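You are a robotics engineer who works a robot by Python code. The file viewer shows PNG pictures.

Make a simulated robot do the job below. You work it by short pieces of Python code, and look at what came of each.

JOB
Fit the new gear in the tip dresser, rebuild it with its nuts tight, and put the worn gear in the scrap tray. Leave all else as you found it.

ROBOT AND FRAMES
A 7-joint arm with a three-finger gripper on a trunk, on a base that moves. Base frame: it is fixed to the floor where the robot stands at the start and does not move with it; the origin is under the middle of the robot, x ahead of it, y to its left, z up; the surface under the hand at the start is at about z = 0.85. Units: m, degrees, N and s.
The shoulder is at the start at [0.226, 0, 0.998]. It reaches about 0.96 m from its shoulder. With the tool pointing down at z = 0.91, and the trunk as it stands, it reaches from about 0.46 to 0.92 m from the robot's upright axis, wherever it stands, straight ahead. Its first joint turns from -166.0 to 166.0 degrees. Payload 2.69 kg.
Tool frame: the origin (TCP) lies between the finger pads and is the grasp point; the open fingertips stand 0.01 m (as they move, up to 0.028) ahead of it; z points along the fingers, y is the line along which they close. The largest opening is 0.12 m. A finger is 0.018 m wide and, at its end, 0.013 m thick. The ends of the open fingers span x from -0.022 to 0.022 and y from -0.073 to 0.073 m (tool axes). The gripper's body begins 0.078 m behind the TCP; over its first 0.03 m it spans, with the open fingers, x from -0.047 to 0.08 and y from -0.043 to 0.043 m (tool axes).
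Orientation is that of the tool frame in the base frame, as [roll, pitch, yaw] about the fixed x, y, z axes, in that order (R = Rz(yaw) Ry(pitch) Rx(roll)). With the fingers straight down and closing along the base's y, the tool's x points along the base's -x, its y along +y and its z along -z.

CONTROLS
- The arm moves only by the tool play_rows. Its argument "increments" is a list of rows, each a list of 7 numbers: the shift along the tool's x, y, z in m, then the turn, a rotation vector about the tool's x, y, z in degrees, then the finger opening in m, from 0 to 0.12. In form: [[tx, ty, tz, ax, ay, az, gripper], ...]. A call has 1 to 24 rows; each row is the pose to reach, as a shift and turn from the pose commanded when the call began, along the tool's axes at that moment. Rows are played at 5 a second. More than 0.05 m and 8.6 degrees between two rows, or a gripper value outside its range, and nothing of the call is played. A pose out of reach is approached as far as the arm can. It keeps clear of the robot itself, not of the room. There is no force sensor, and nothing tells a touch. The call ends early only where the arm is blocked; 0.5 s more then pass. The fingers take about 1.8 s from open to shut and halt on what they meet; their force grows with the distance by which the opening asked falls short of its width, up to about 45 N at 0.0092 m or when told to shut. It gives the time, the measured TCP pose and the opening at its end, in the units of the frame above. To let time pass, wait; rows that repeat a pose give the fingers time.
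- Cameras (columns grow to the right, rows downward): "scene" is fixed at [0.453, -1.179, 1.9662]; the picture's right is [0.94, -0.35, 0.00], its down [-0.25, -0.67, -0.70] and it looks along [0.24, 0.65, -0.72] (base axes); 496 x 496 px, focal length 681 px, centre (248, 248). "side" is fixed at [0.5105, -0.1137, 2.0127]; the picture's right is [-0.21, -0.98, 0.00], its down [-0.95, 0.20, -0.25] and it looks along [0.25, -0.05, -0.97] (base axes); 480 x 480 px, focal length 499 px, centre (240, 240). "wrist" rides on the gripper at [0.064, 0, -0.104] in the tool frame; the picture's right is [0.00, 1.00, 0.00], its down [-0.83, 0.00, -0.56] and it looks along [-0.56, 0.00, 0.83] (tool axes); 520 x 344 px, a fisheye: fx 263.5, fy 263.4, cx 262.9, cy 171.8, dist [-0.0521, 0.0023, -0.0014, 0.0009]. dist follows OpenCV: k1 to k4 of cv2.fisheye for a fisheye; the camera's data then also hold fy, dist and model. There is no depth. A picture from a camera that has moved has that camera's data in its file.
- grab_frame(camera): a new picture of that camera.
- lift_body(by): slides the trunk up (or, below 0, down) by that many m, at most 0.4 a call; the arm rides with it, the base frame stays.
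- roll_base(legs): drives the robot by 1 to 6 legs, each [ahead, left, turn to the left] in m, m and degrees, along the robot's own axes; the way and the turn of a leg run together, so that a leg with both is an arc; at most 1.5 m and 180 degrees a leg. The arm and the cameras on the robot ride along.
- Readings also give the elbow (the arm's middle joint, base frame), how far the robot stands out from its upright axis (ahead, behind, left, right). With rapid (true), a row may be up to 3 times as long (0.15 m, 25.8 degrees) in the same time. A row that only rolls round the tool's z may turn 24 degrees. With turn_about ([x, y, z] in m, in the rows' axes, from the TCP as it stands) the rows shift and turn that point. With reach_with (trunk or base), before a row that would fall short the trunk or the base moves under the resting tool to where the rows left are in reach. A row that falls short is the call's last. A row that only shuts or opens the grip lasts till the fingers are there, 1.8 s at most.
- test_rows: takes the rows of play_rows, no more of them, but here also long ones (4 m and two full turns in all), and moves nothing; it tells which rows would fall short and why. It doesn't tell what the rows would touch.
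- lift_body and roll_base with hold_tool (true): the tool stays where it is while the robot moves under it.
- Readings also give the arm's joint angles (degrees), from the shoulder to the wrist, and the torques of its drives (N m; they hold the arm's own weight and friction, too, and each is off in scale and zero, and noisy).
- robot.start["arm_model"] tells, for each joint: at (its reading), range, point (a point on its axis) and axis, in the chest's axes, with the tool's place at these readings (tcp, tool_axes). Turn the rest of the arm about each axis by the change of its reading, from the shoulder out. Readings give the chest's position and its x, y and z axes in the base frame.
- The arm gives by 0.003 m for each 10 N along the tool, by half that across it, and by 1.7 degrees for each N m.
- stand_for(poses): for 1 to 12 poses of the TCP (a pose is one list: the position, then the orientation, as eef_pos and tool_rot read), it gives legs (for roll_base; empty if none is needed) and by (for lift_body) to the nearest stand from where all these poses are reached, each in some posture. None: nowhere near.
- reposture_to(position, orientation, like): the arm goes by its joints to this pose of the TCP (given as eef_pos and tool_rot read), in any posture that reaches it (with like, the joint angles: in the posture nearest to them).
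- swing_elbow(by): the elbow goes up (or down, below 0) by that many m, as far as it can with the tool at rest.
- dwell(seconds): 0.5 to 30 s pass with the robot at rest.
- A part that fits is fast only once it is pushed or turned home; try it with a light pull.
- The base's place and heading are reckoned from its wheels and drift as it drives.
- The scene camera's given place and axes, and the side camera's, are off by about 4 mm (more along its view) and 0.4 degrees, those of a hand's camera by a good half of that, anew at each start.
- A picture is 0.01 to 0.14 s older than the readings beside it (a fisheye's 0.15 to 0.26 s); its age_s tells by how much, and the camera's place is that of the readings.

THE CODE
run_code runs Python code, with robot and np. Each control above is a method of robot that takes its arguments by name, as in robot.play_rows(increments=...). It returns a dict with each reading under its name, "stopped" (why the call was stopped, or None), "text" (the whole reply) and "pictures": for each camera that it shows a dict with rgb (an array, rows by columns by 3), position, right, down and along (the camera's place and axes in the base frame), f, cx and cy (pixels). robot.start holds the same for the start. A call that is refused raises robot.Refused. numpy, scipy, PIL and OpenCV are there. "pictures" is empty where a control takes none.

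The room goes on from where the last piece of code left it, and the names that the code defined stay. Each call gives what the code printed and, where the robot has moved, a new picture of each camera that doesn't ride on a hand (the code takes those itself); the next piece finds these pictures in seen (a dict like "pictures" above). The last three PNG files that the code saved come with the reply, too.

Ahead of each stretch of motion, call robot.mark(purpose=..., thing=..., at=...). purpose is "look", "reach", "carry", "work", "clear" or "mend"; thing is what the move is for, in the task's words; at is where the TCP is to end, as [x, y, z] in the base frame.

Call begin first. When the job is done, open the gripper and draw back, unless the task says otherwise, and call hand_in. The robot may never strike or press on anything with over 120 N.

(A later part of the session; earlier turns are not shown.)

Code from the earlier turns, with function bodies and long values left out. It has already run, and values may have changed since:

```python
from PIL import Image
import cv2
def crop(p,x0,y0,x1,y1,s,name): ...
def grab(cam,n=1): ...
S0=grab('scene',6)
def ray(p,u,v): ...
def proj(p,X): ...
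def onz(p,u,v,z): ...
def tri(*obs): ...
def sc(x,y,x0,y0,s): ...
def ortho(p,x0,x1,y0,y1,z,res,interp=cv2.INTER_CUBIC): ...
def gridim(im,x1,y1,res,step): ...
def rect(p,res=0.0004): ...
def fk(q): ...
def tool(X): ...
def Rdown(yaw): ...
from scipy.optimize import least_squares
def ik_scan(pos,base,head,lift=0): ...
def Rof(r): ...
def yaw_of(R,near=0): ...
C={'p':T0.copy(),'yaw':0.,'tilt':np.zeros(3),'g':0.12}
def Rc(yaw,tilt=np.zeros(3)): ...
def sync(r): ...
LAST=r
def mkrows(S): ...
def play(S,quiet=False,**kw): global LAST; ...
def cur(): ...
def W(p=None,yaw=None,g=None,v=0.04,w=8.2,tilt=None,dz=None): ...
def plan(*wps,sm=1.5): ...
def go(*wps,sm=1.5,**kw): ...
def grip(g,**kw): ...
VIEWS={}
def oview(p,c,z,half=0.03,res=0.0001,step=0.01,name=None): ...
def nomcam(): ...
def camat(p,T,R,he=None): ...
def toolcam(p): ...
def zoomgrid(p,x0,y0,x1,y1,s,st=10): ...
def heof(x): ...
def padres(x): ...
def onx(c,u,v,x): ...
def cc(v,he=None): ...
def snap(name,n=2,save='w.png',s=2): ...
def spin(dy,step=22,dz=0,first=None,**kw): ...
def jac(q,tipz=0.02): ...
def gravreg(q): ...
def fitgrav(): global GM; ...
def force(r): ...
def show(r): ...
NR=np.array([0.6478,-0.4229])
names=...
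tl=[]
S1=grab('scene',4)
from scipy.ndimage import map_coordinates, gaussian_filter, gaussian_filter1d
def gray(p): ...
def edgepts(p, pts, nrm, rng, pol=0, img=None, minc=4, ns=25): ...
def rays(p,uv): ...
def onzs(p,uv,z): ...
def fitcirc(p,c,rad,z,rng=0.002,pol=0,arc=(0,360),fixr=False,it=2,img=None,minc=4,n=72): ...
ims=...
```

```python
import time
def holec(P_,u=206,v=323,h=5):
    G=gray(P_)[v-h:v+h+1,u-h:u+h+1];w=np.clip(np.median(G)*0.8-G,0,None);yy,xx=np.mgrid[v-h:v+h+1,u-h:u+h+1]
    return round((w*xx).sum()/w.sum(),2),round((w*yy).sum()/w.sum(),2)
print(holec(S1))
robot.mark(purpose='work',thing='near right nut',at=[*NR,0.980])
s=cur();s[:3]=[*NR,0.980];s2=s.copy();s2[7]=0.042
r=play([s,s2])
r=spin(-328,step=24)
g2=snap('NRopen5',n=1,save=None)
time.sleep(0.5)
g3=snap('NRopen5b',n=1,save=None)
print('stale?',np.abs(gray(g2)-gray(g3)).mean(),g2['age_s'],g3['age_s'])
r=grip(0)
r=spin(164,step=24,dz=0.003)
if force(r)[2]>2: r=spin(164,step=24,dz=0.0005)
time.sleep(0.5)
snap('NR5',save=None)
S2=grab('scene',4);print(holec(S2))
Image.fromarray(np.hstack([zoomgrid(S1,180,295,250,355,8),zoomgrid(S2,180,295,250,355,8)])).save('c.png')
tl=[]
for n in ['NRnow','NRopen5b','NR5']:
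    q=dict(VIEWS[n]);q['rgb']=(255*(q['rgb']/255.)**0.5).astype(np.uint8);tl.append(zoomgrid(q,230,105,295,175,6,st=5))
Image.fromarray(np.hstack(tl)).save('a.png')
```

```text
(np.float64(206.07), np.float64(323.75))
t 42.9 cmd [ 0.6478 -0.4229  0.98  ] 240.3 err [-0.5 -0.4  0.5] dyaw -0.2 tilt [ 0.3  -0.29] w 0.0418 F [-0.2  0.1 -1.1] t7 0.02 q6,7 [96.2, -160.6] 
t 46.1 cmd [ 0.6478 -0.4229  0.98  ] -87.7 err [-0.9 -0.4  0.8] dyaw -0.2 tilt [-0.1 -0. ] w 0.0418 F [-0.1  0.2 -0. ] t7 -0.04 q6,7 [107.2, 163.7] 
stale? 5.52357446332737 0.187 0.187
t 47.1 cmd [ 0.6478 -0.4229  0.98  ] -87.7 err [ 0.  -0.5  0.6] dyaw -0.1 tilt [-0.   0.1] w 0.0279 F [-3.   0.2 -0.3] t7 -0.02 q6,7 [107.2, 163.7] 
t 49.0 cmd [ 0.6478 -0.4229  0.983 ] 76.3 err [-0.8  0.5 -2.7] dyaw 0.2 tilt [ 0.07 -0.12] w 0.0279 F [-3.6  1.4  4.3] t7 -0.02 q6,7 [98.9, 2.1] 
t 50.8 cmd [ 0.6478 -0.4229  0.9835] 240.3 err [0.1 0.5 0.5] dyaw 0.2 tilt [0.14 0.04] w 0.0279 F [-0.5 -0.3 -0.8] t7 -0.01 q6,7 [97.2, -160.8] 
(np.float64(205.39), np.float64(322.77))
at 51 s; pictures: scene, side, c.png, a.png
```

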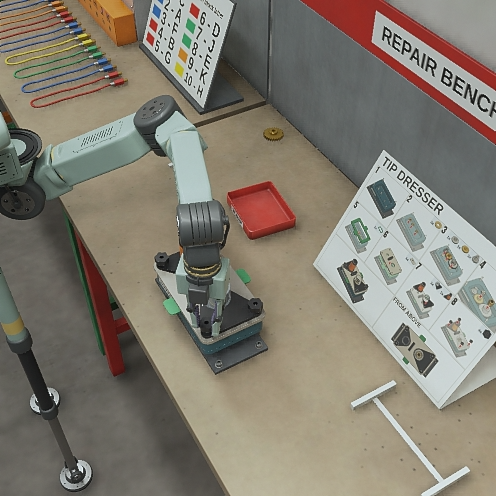

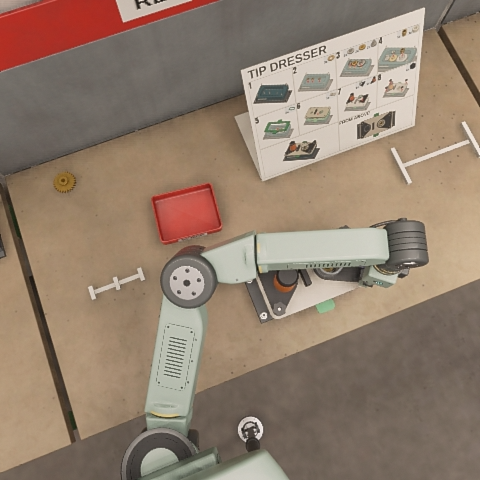

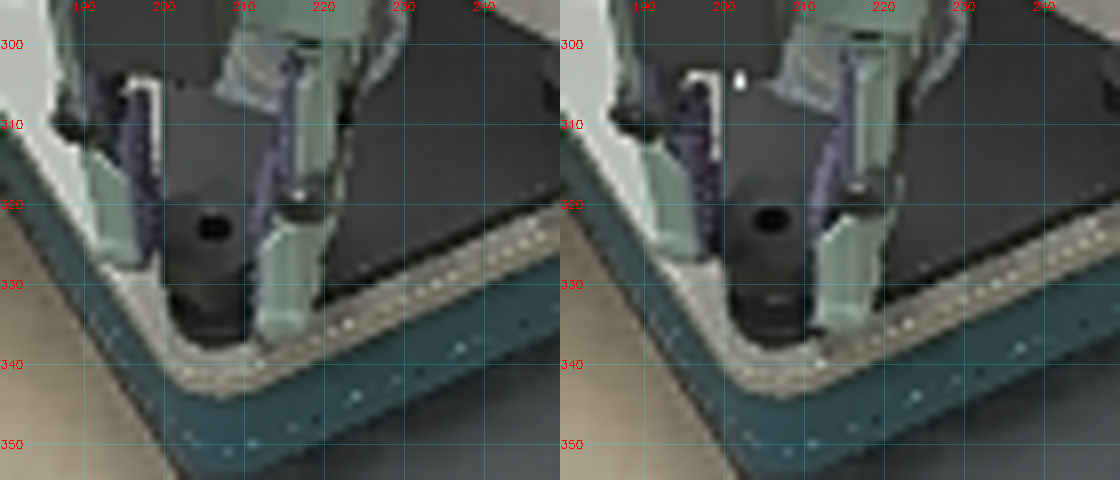

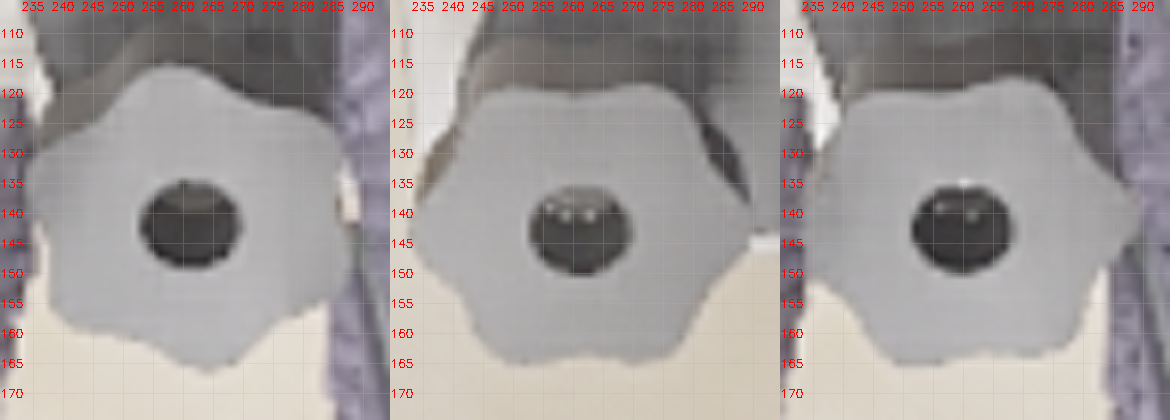

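```python
def snap(name,n=2,save='w.png',s=2,wait=0.5):
    time.sleep(wait)
    p=grab('wrist',n)
    p['T']=np.array(LAST['eef_pos']);p['R']=Rof(LAST);p['w']=LAST['grip_width'];p['C']={k:np.copy(v) for k,v in C.items()};p['q']=LAST['joint angles'];p['chest']=LAST['chest position'];VIEWS[name]=p
    if save: crop(p,0,0,520,344,s,save)
    return p
print('plate corners',onz(S0,217,373,0.848),onz(S0,267,348.5,0.85))
PK={'NR':np.array([0.6756,-0.520]),'FR':np.array([0.7446,-0.508])}
robot.mark(purpose='carry',thing='near right nut',at=[*PK['NR'],0.883])
r=go(W(dz=0.012,v=0.006),sm=0.5)
snap('NRup',save='a.png')
if force(r)[2]<5:
    S=plan(W(dz=0.01,yaw=225,w=16),W([*PK['NR'],1.0],150,w=16),W([*PK['NR'],0.90],99.6,v=0.03,w=16))
    print(robot.test_rows(increments=mkrows(S))['text'])
    try: r=play(S)
    except robot.Refused as e:
        print('refused',e)
        r=go(W(dz=0.01,yaw=225),W([*PK['NR'],1.0],150),W([*PK['NR'],0.90],99.6,v=0.03))
    snap('NRpk0',save='b.png')
```

```text
plate corners [ 0.6556 -0.4564  0.848 ] [ 0.7673 -0.4374  0.85  ]
t 51.7 cmd [ 0.6478 -0.4229  0.9955] 240.3 err [-0.5 -0.6  0.9] dyaw -0.1 tilt [ 0.09 -0.05] w 0.0279 F [-0.2 -0.1 -0.1] t7 -0.03 q6,7 [98.3, -160.1] 
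every row is in reach
refused row 2 steps farther than a row can; nothing moved
t 55.9 cmd [ 0.6756 -0.52    0.9   ] 99.6 err [ 0.9 -1.4  0. ] dyaw 0.2 tilt [-0.1  -0.02] w 0.0279 F [-0.5  0.5  0. ] t7 -0.03 q6,7 [99.3, -13.1]
at 56 s; pictures: scene, side, a.png, b.png
```

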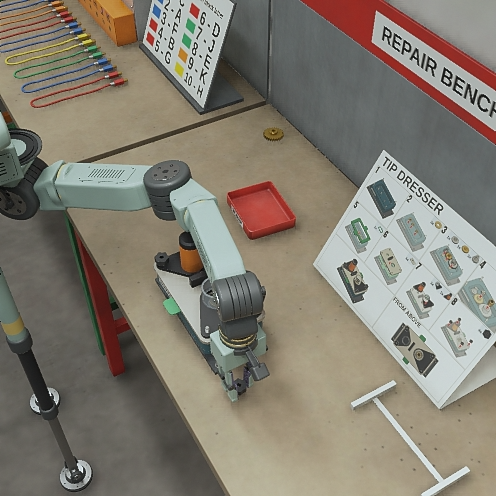

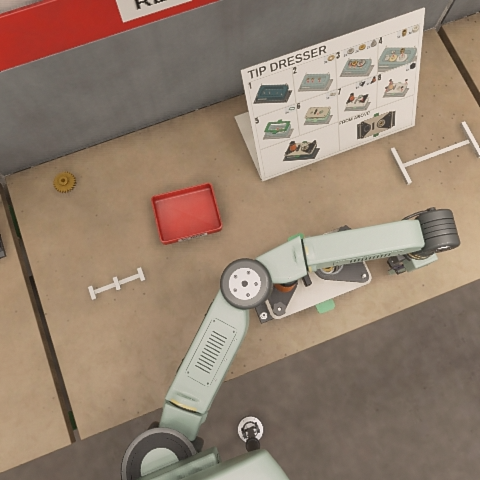

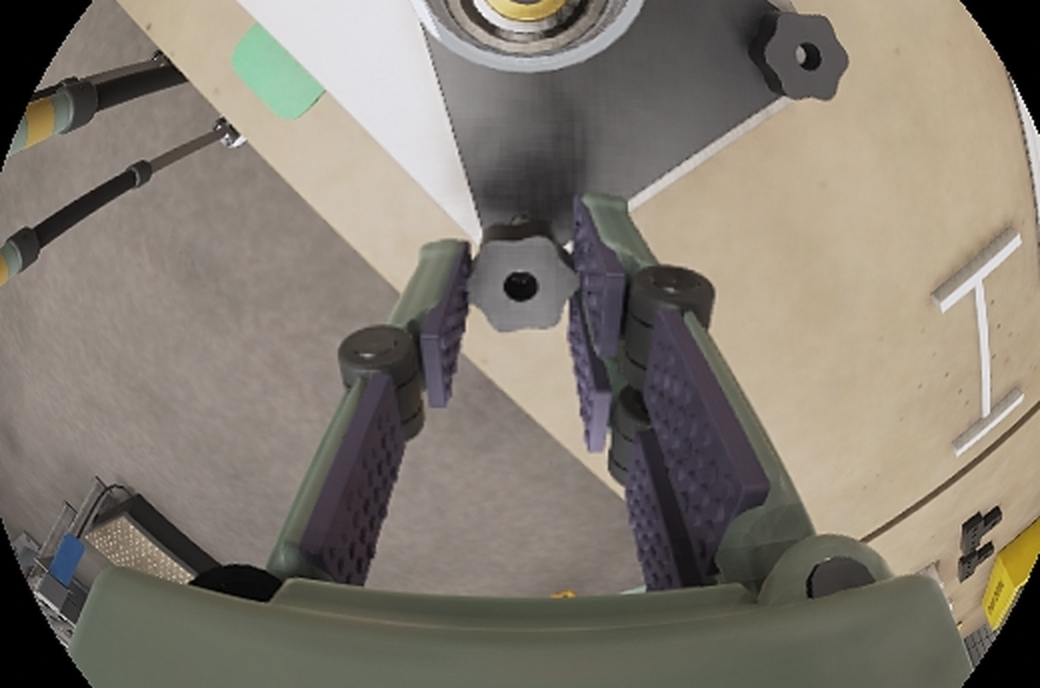

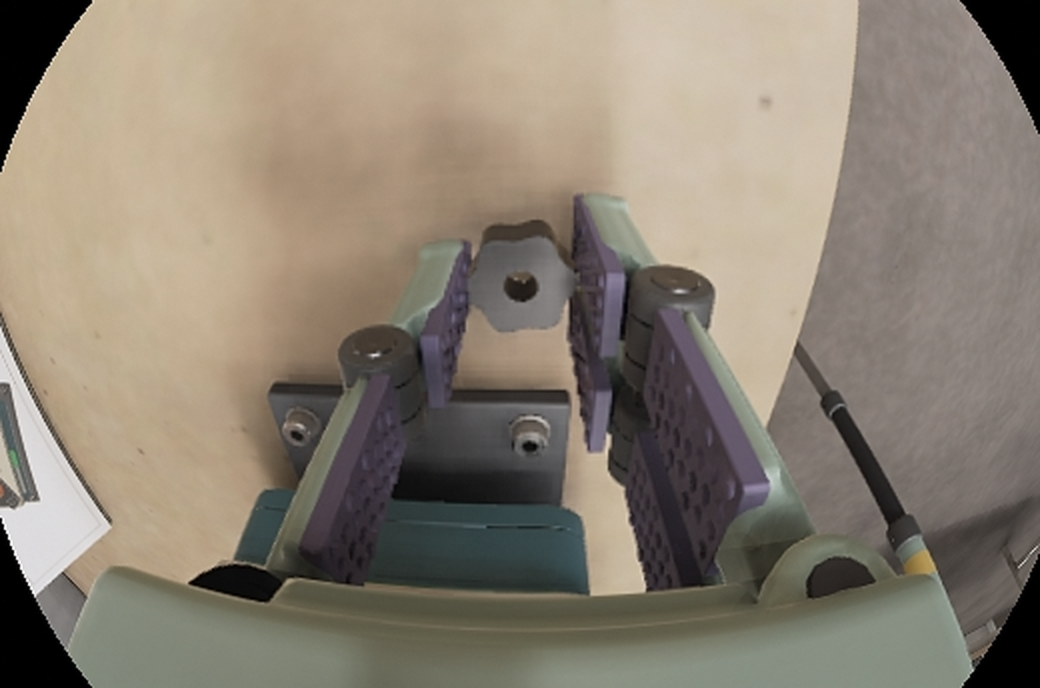

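```python
v=cc(VIEWS['NRpk0'])
for z in (0.845,0.85,0.855): print(z,onz(v,135.5,191.3,z),onz(v,284,195,z),np.linalg.norm(onz(v,135.5,191.3,z)-onz(v,284,195,z)))
def touchdown(z1,zmin,step=0.002,thr=-3,v=0.008):
    r=go(W([*C['p'][:2],z1],v=v),sm=1)
    while force(r)[2]>thr and C['p'][2]-step>zmin-1e-6:
        r=go(W(dz=-step,v=0.01),sm=0.001)
    return r
r=touchdown(0.887,0.877)
```

```text
0.845 [ 0.7686 -0.442   0.845 ] [ 0.647  -0.4613  0.845 ] 0.12309857134017888
0.85 [ 0.766  -0.4463  0.85  ] [ 0.6483 -0.4651  0.85  ] 0.11924046404438177
0.855 [ 0.7634 -0.4507  0.855 ] [ 0.6495 -0.4689  0.855 ] 0.11538235674858453
t 56.9 cmd [ 0.6756 -0.52    0.887 ] 99.6 err [-0.6  1.   0.4] dyaw 0.4 tilt [ 0.02 -0.1 ] w 0.0279 F [-0.4 -0.3 -0.7] t7 -0.05 q6,7 [98.2, -13.7] 
t 57.4 cmd [ 0.6756 -0.52    0.885 ] 99.6 err [-1.   0.5  1.6] dyaw 0.4 tilt [ 0.02 -0.1 ] w 0.0279 F [-0.3 -0.4 -0.8] t7 -0.01 q6,7 [98.0, -13.9] 
t 57.8 cmd [ 0.6756 -0.52    0.883 ] 99.6 err [-0.9  0.6  3.6] dyaw 0.4 tilt [ 0.03 -0.2 ] w 0.0279 F [-0.5 -0.2 -4.4] t7 -0.06 q6,7 [98.0, -13.9]
at 58 s; pictures: scene, side
```

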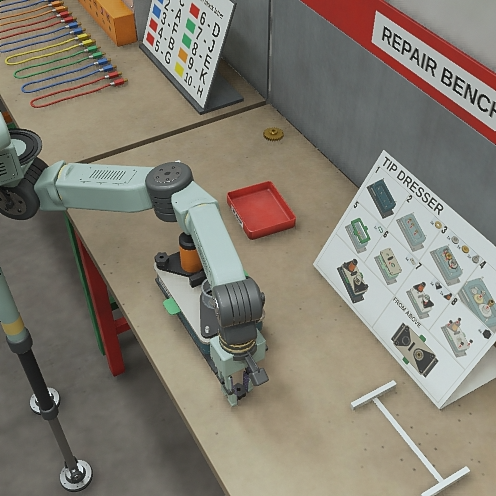

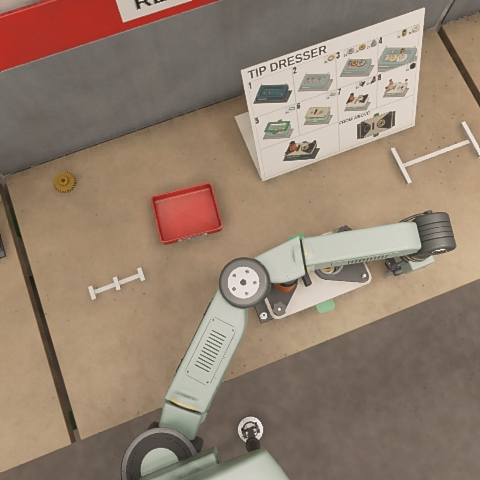

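```python
robot.mark(purpose='clear',thing='near right nut',at=[*PK['NR'],0.95])
s=cur();s[2]=0.8845;s[7]=0.042
r=play([s],quiet=True);r=grip(0.042,quiet=True) if r['grip_width']<0.036 else r
snap('NRparked',save=None,wait=0.3)
FR=np.array([0.7514,-0.4055])
robot.mark(purpose='reach',thing='far right nut',at=[*FR,0.993])
S=plan(W([*PK['NR'],0.92],80),W([0.69,-0.50,1.0],20),W([*FR,1.003],-62),W([*FR,0.993],-72))
print(len(S),robot.test_rows(increments=mkrows(S[:24]))['text'])
r=play(S)
v=cc(snap('FRlow',save='a.png'))
a=fitcirc(v,FR,0.0045,0.9595,pol=1,rng=0.003);print(a['c'],a['r'],a['n'],a['px'])
oview(v,FR,0.9595,name='b.png');
```

```text
23 every row is in reach
t 63.5 cmd [ 0.7514 -0.4055  0.993 ] -72.0 err [0.  0.4 1.1] dyaw -0.1 tilt [-0.03 -0.22] w 0.0414 F [-0.2  0.3  0.1] t7 0.01 q6,7 [109.4, 164.2] 
[ 0.7501 -0.4023] 0.004296483230497378 55 [259.9841 126.1383]
at 64 s; pictures: scene, side, a.png, b.png
```

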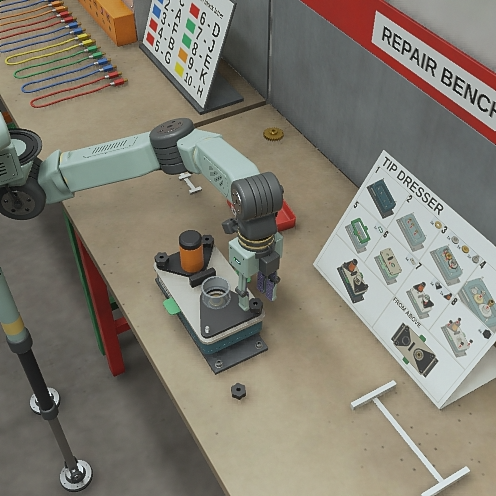

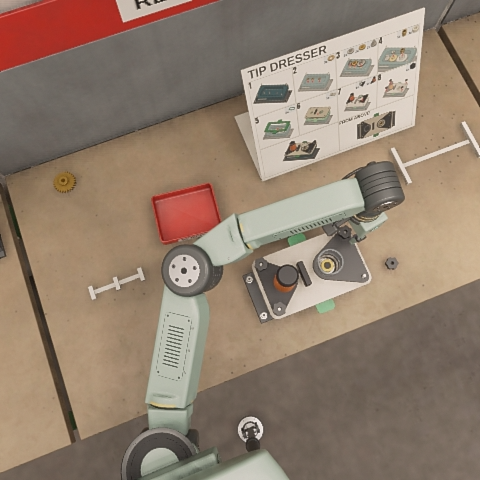

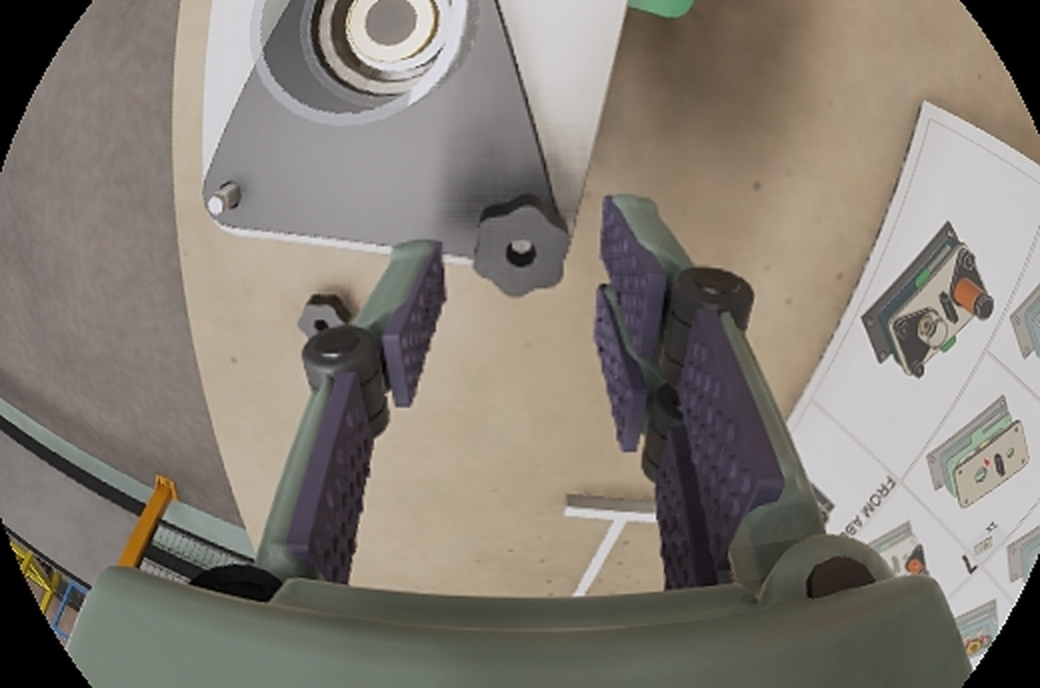

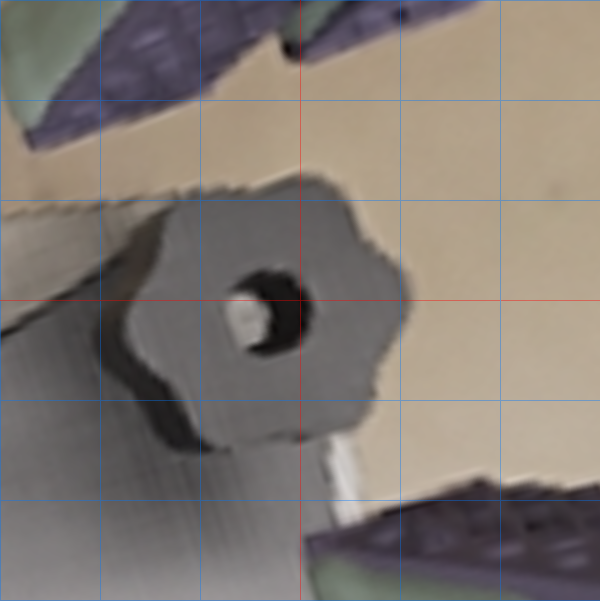

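```python
def spinrows(s0,dy,step=24,dz=0,first=(),dxy=(0,0)):
    a=abs(dy);pts=[x for x in first if x<a];b=pts[-1] if pts else 0
    n=int(np.ceil((a-b)/step-1e-9));pts+=list(b+(a-b)*np.arange(1,n+1)/n);S=[]
    for x in pts:
        s=s0.copy();s[3]+=np.sign(dy)*x;s[2]+=dz*x/a;s[:2]+=np.array(dxy)*x/a;S.append(s)
    return S
def stroke(dy,dz,first=(),dxy=(0,0)):
    s=cur();s[7]=0;return play([s]+spinrows(s,dy,23.9,dz,first,dxy))
def rewind(dy,dz=0,dxy=(0,0),g=0.042):
    s=cur();s[7]=g;return play([s]+spinrows(s,dy,23.9,dz,(),dxy),quiet=True)
FR=np.array([0.7506,-0.4030])
robot.mark(purpose='reach',thing='far right nut',at=[*FR,0.9755])
r=go(W([*FR,0.9755],v=0.012),sm=1)
snap('FRat',save=None,wait=0.3)
robot.mark(purpose='work',thing='far right nut',at=[*FR,0.98])
r=grip(0);F0=force(r)
r=play(spinrows(cur(),160,23.9,0.00045,(6,18,36)));F1=force(r);snap('FR160',save=None,wait=0.3)
r=play(spinrows(cur(),160,23.9,0.00045));F2=force(r);snap('FR320',save=None,wait=0.3)
Fm=(F0+F2)/4+F1/2;print(Fm)
Image.fromarray(np.hstack([zoomgrid(VIEWS[n],215,100,310,190,4) for n in ['FRat','FR160','FR320']])).save('a.png')
```

```text
t 64.5 cmd [ 0.7506 -0.403   0.9755] -72.0 err [-0.7  0.1  1.3] dyaw 0.2 tilt [ 0.03 -0.09] w 0.0414 F [ 0.  -0.4 -0.6] t7 -0.07 q6,7 [105.7, 163.6] 
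t 65.9 cmd [ 0.7506 -0.403   0.9755] -72.0 err [-1.  -0.3  1. ] dyaw 0.2 tilt [ 0.03 -0.09] w 0.029 F [-0.   0.6  0.5] t7 0.01 q6,7 [105.7, 163.6] 
t 68.1 cmd [ 0.7506 -0.403   0.976 ] 88.0 err [-1.8 -4.9  1.7] dyaw -0.2 tilt [-0.03 -0.8 ] w 0.029 F [-1.7 11.  -2.7] t7 -0.05 q6,7 [96.7, 6.8] 
t 70.1 cmd [ 0.7506 -0.403   0.9764] 248.0 err [-1.4 -2.8  1.8] dyaw 0.3 tilt [ 0.13 -0.48] w 0.0278 F [-1.   8.5 -0.2] t7 -0.03 q6,7 [96.8, -153.4] 
[-1.0937  7.8108 -1.2696]
at 70 s; pictures: scene, side, a.png
```

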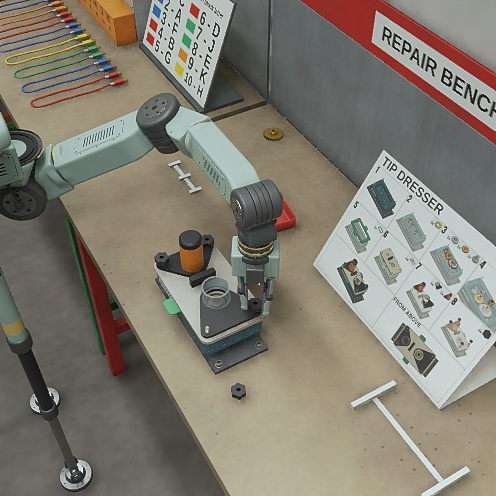

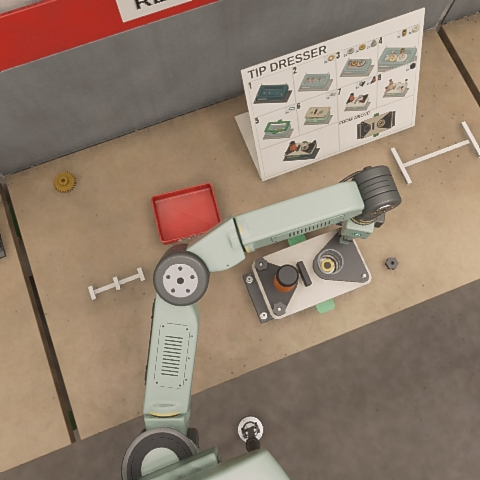

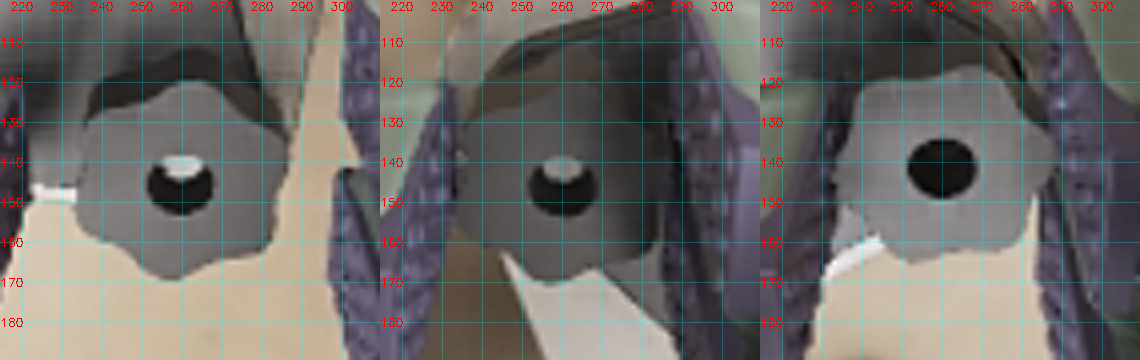

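```python
FR=np.array([0.7503,-0.4052])
robot.mark(purpose='work',thing='far right nut',at=[*FR,0.98])
r=grip(0.042,quiet=True)
r=play(spinrows(cur(),-160,23.9,0,(),FR-C['p'][:2]));snap('FRo88',save=None,wait=0.4)
r=play(spinrows(cur(),-160,23.9));snap('FRo-72',save=None,wait=0.4)
r=stroke(325,0.0009);snap('FR645',save=None,wait=0.3)
r=grip(0.042);snap('FRo253',save=None,wait=0.3)
for n in ['FRo88','FRo-72','FRo253','FR645']:
    v=cc(VIEWS[n]);a=fitcirc(v,FR,0.0045,0.9605,pol=1,rng=0.003);print(n,a['c'],a['r'],a['n'],a['px'])
Image.fromarray(np.hstack([zoomgrid(VIEWS[n],215,100,310,190,3) for n in ['FRo88','FRo-72','FRo253','FR645']])).save('a.png')
```

```text
t 72.7 cmd [ 0.7503 -0.4052  0.9764] 88.0 err [-1.3  0.6  0.4] dyaw -0.4 tilt [-0.21 -0.19] w 0.0415 F [-0.1  0.1  0.3] t7 -0.08 q6,7 [105.4, 4.3] 
t 74.5 cmd [ 0.7503 -0.4052  0.9764] -72.0 err [-0.8  0.3  0.7] dyaw -0.3 tilt [-0.03  0.1 ] w 0.0415 F [-0.   0.5  0.5] t7 -0.08 q6,7 [108.2, 163.8] 
t 78.6 cmd [ 0.7503 -0.4052  0.9773] 253.0 err [ 0.2 -0.4  0.7] dyaw 0.3 tilt [-0.1   0.03] w 0.0276 F [-0.6 -0.9 -0.9] t7 -0.03 q6,7 [96.7, -158.2] 
t 79.3 cmd [ 0.7503 -0.4052  0.9773] 253.0 err [ 0.2 -0.3  0.7] dyaw 0.4 tilt [-0.1   0.03] w 0.0418 F [-0.3  0.2 -0.8] t7 0.01 q6,7 [96.7, -158.2] 
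FRo88 [ 0.7511 -0.4065] 0.004339786928182988 53 [258.5036 143.3108]
FRo-72 [ 0.7504 -0.4045] 0.00432466455935357 55 [260.8809 144.4123]
FRo253 [ 0.7512 -0.4048] 0.004413895956007827 72 [261.7152 143.6356]
FR645 [ 0.7511 -0.4049] 0.004363622376056253 72 [261.5704 143.8397]
at 79 s; pictures: scene, side, a.png
```

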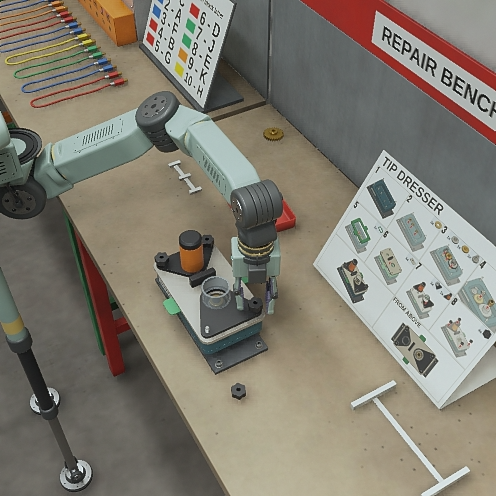

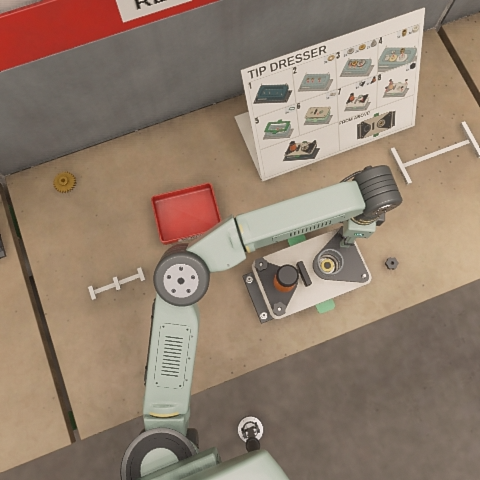

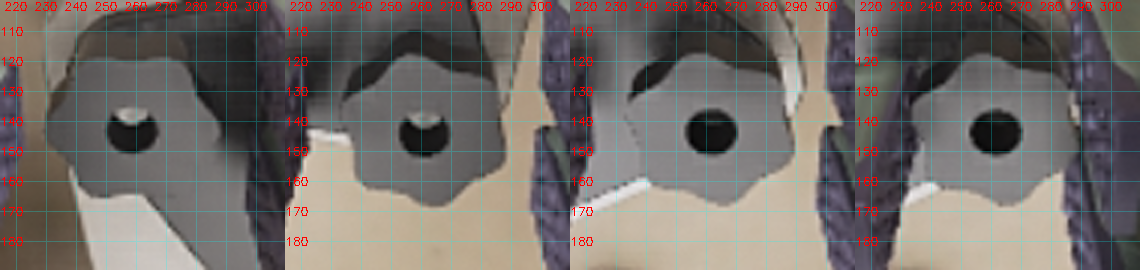

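```python
FR=np.array([0.7505,-0.4053])
r=play(spinrows(cur(),-325,23.9,0,(),FR-C['p'][:2]),quiet=True)
r=stroke(325,0.0009)
r=rewind(-325)
r=stroke(325,0.0009)
r=rewind(-325)
r=stroke(110,0.0028)
if force(r)[2]>2: r=play(spinrows(cur(),72,24,0.0003))
if force(r)[2]>2: r=play(spinrows(cur(),72,24,0.0003))
snap('FRfree',save='a.png');
```

```text
t 86.7 cmd [ 0.7505 -0.4053  0.9782] 253.0 err [-0.9  0.9  2.1] dyaw 0.3 tilt [-0.01  0.32] w 0.028 F [-1.5 -2.2 -3.7] t7 -0.02 q6,7 [96.1, -157.6] 
t 94.7 cmd [ 0.7505 -0.4053  0.9791] 253.0 err [0.7 0.6 0.9] dyaw 0.2 tilt [0.03 0.1 ] w 0.0279 F [-3.7 -0.1 -4.6] t7 -0.06 q6,7 [95.7, -157.3] 
t 100.8 cmd [ 0.7505 -0.4053  0.9819] 38.0 err [ 0.6  0.5 -0.8] dyaw 0.2 tilt [0.36 0.03] w 0.0279 F [-3.   0.7  3.2] t7 -0.04 q6,7 [102.6, 54.8] 
t 101.9 cmd [ 0.7505 -0.4053  0.9822] 110.0 err [-1.6 -0.5  1.1] dyaw 0.2 tilt [ 0.22 -0.02] w 0.0279 F [-1.1  0.  -0.1] t7 -0.01 q6,7 [98.2, -15.6]
at 102 s; pictures: scene, side, a.png
```

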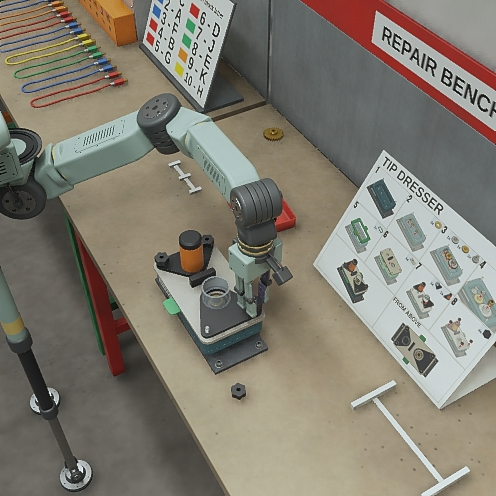

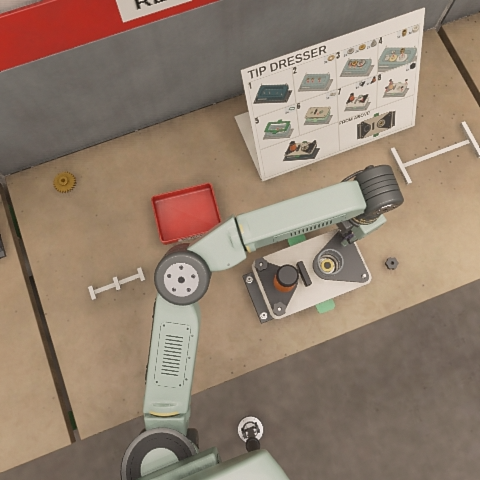

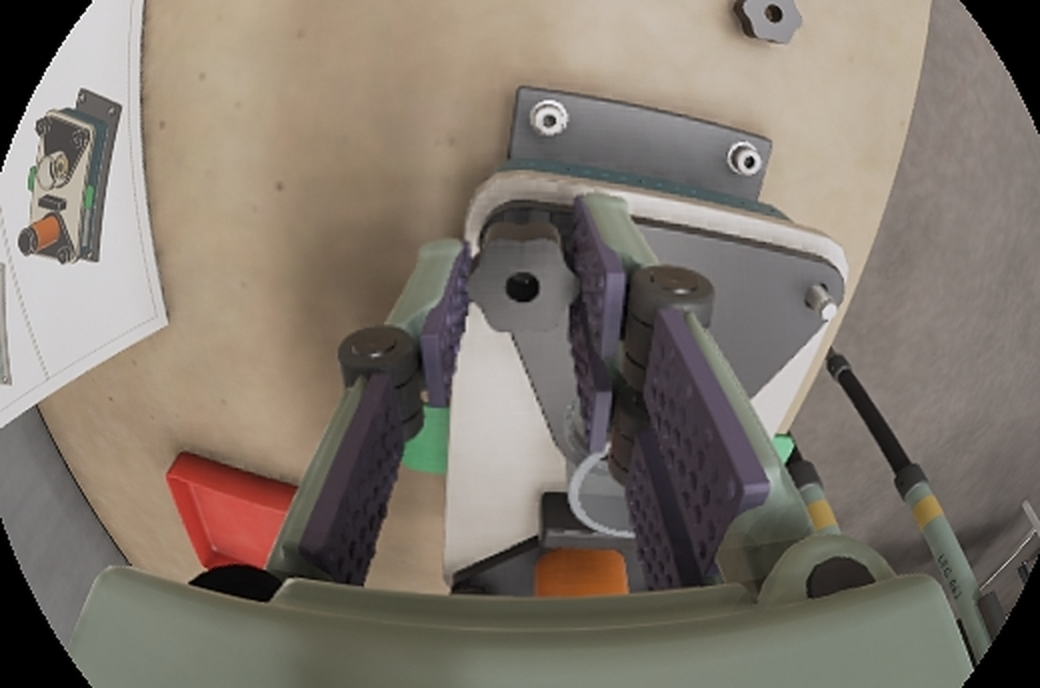

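```python
robot.mark(purpose='carry',thing='far right nut',at=[*PK['FR'],0.884])
r=go(W(dz=0.008,v=0.006),sm=0.5)
assert force(r)[2]<4
r=go(W([*FR,1.003],105,v=0.015),W([*PK['FR'],0.995],99.6,v=0.035),W([*PK['FR'],0.90],v=0.035),W([*PK['FR'],0.8835],v=0.009))
if force(r)[2]>-2.0: r=go(W(dz=-0.0015,v=0.01),sm=0.001)
```

```text
t 102.7 cmd [ 0.7505 -0.4053  0.9902] 110.0 err [-1.6  0.5  0.2] dyaw 0.1 tilt [0.09 0.03] w 0.0279 F [-0.4  0.1 -0.6] t7 0.01 q6,7 [98.9, -15.1] 
t 104.9 cmd [ 0.7446 -0.508   0.8835] 99.6 err [-0.5  0.4  0. ] dyaw 0.3 tilt [0.06 0.21] w 0.0279 F [-0.2 -0.  -0.6] t7 -0.02 q6,7 [93.8, -2.2] 
t 105.2 cmd [ 0.7446 -0.508   0.882 ] 99.6 err [-0.5  0.4  1.5] dyaw 0.2 tilt [0.06 0.21] w 0.0279 F [-0.1 -0.8 -3.3] t7 -0.07 q6,7 [93.8, -2.2]
at 105 s; pictures: scene, side
```

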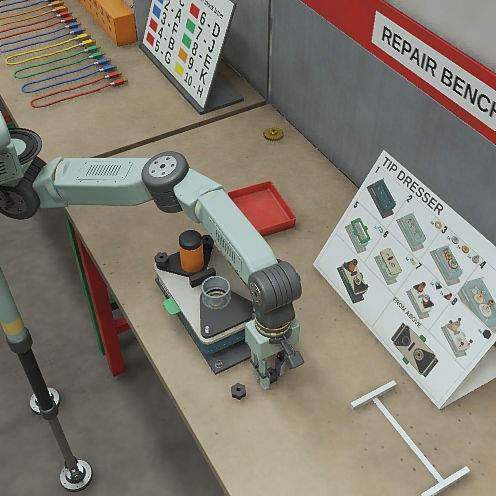

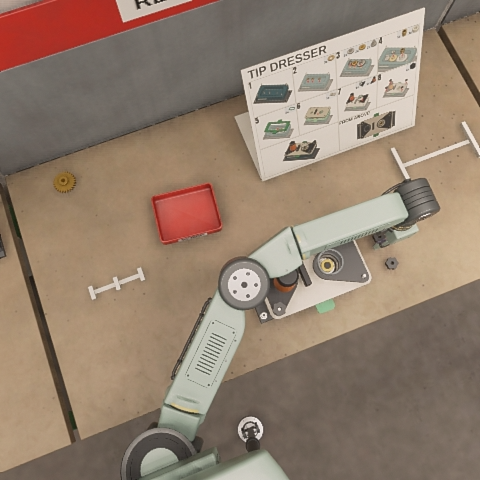

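```python
Image.fromarray(np.hstack([zoomgrid(VIEWS['FRlow'],92,80,132,120,12,5),zoomgrid(VIEWS['FRfree'],390,130,430,170,12,5)])).save('a.png')
for z in (0.972,0.977,0.982):
    out=[]
    for n in ['NRhov','NRlow','FRlow','NRup','NRopen5b']:
        v=cc(VIEWS[n]);a=fitcirc(v,(0.689,-0.354),0.0235,z,pol=-1,rng=0.004,it=3);out.append((n,np.round(a['c'],4),round(a['r'],4),a['n']))
    print(z,out)
ims=[oview(cc(VIEWS[n]),(0.689,-0.354),0.977,half=0.04,res=0.0002) for n in ['NRhov','NRlow','FRlow','NRup','NRopen5b','FRfree']]
Image.fromarray(np.vstack([np.hstack(ims[:3]),np.hstack(ims[3:])])).save('b.png')
```

```text
0.972 [('NRhov', array([ 0.6903, -0.3542]), np.float64(0.024), 48), ('NRlow', array([ 0.6929, -0.3553]), np.float64(0.0256), 29), ('FRlow', array([ 0.6881, -0.3536]), np.float64(0.0237), 22), ('NRup', array([ 0.6904, -0.3497]), np.float64(0.0291), 27), ('NRopen5b', array([ 0.6873, -0.3552]), np.float64(0.0198), 31)]
0.977 [('NRhov', array([ 0.6899, -0.3528]), np.float64(0.0256), 33), ('NRlow', array([ 0.691 , -0.3548]), np.float64(0.025), 23), ('FRlow', array([ 0.6899, -0.3534]), np.float64(0.0227), 22), ('NRup', array([ 0.6899, -0.3505]), np.float64(0.0279), 27), ('NRopen5b', array([ 0.6855, -0.3558]), np.float64(0.0191), 32)]
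0.982 [('NRhov', array([ 0.6877, -0.3528]), np.float64(0.0246), 36), ('NRlow', array([ 0.689 , -0.3544]), np.float64(0.0241), 25), ('FRlow', array([ 0.6902, -0.3513]), np.float64(0.0223), 17), ('NRup', array([ 0.6895, -0.3512]), np.float64(0.0268), 27), ('NRopen5b', array([ 0.6921, -0.3555]), np.float64(0.0265), 46)]
at 105 s; pictures: a.png, b.png
```

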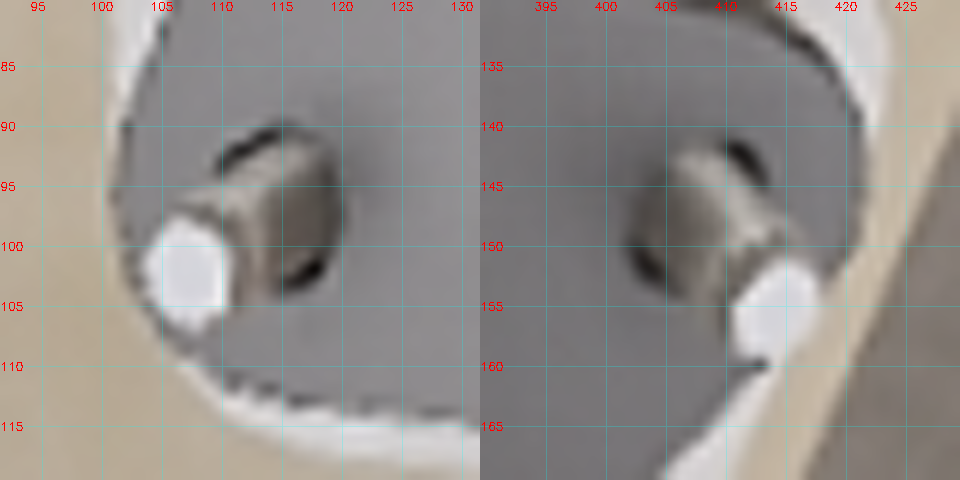

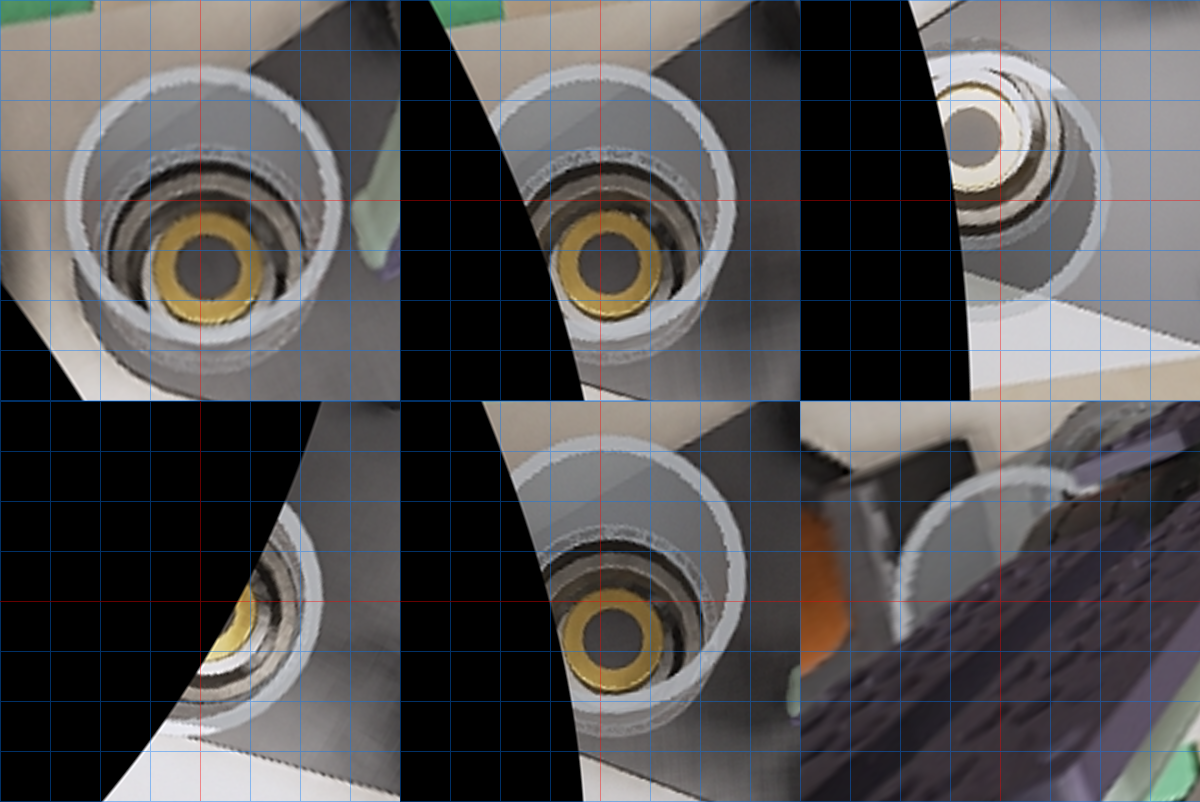

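```python
robot.mark(purpose='clear',thing='far right nut',at=[*PK['FR'],0.95])
s=cur();s[2]=0.883;s[7]=0.042;s2=s.copy()
r=play([s],quiet=True);r=grip(0.042,quiet=True) if r['grip_width']<0.036 else r
snap('FRparked',save=None,wait=0.3)
GD=np.array([0.688,-0.354])
robot.mark(purpose='reach',thing='chip guard bracket',at=[*GD,1.02])
r=go(W([*PK['FR'],0.94]),W([0.735,-0.48,1.025],g=0.072),W([*GD,1.03],g=0.072),W([*GD,1.02],v=0.012))
v=cc(snap('GDhov',save='a.png'))
for z in (0.975,0.98,0.985):
    a=fitcirc(v,GD,0.027,z,pol=-1,rng=0.003,it=3);print(z,a['c'],a['r'],a['n'])
oview(v,GD,0.98,half=0.04,name='b.png');
```

```text
t 108.5 cmd [ 0.688 -0.354  1.02 ] 99.6 err [ 0.6 -0.1  0.3] dyaw 0.2 tilt [0.08 0.12] w 0.0714 F [-0.8  0.2 -1.5] t7 -0.06 q6,7 [101.6, -15.6] 
0.975 [ 0.6888 -0.3545] 0.02792876456754209 58
0.98 [ 0.6891 -0.3566] 0.02699505013370477 58
0.985 [ 0.6879 -0.3538] 0.026856623410197504 14
at 108 s; pictures: scene, side, a.png, b.png
```

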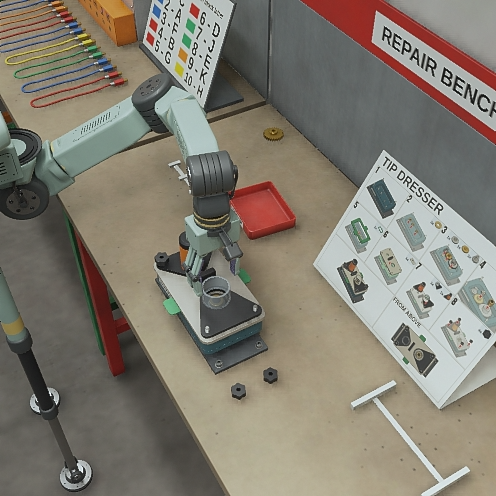

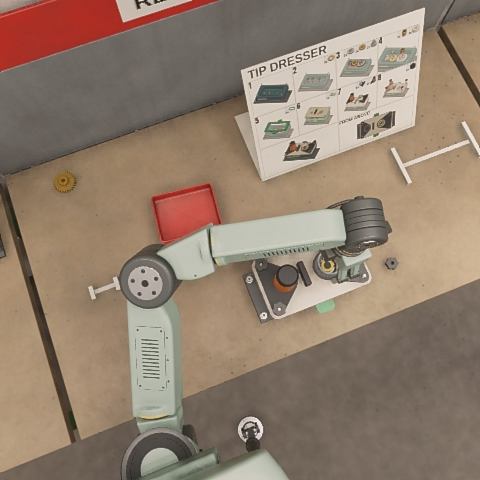

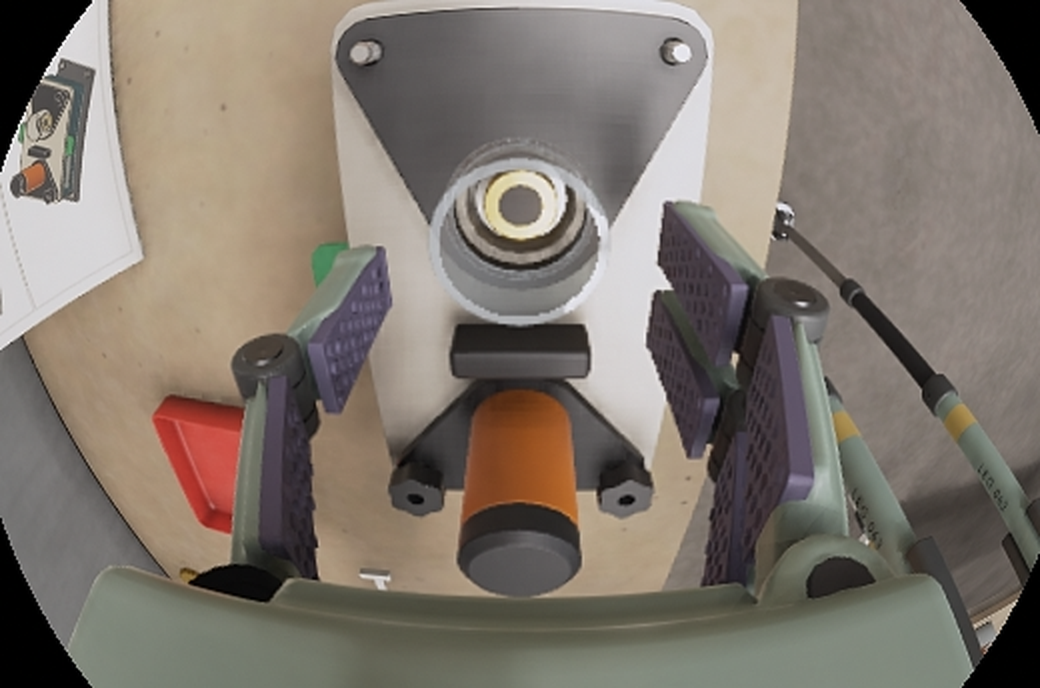

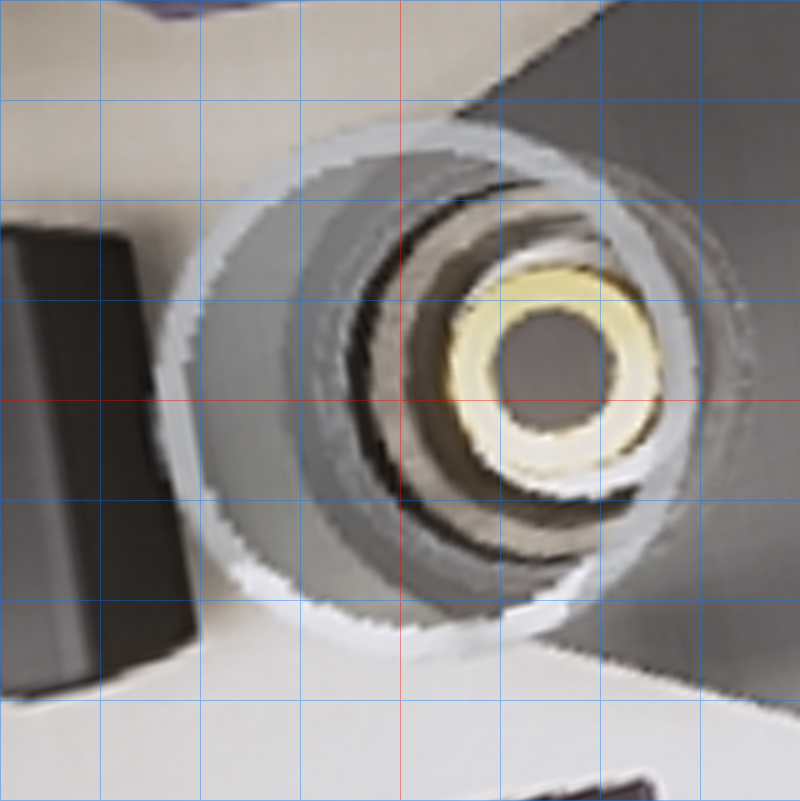

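```python
GD=np.array([0.689,-0.3552]);ZGD=0.9815
robot.mark(purpose='reach',thing='chip guard bracket',at=[*GD,ZGD])
r=go(W([*GD,ZGD],v=0.018),sm=1)
snap('GDat',save=None,wait=0.3)
r=grip(0.046)
snap('GDgrip',save='a.png',wait=0.3)
robot.mark(purpose='carry',thing='chip guard bracket',at=[*GD,ZGD+0.03])
r=go(W(dz=0.006,v=0.004),sm=0.5)
if force(r)[2]<6:
    r=go(W(dz=0.024,v=0.01),sm=1)
snap('GDup',save='b.png',wait=0.3)
crop(grab('scene',3),150,220,290,380,6,'c.png')
```

```text
t 109.6 cmd [ 0.689  -0.3552  0.9815] 99.6 err [-0.9 -0.8 -0.5] dyaw 0.3 tilt [0.06 0.21] w 0.0714 F [-0.3 -0.3 -0.8] t7 -0.02 q6,7 [98.1, -17.0] 
t 110.8 cmd [ 0.689  -0.3552  0.9815] 99.6 err [-0.9 -1.3  0.3] dyaw 0.3 tilt [0.06 0.21] w 0.0551 F [-0.9 -0.  -0.4] t7 0.01 q6,7 [98.2, -17.0] 
t 111.9 cmd [ 0.689  -0.3552  0.9875] 99.6 err [-0.4  0.4 -0.2] dyaw 0.3 tilt [-0.03  0.2 ] w 0.0551 F [-0.5  0.2  1.6] t7 0.02 q6,7 [98.7, -16.7] 
t 113.0 cmd [ 0.689  -0.3552  1.0115] 99.6 err [-0.4  0.7  1.8] dyaw 0.2 tilt [-0.05  0.3 ] w 0.0551 F [-0.5  0.1  0.3] t7 0.04 q6,7 [101.0, -15.7]
at 113 s; pictures: scene, side, a.png, b.png, c.png
```

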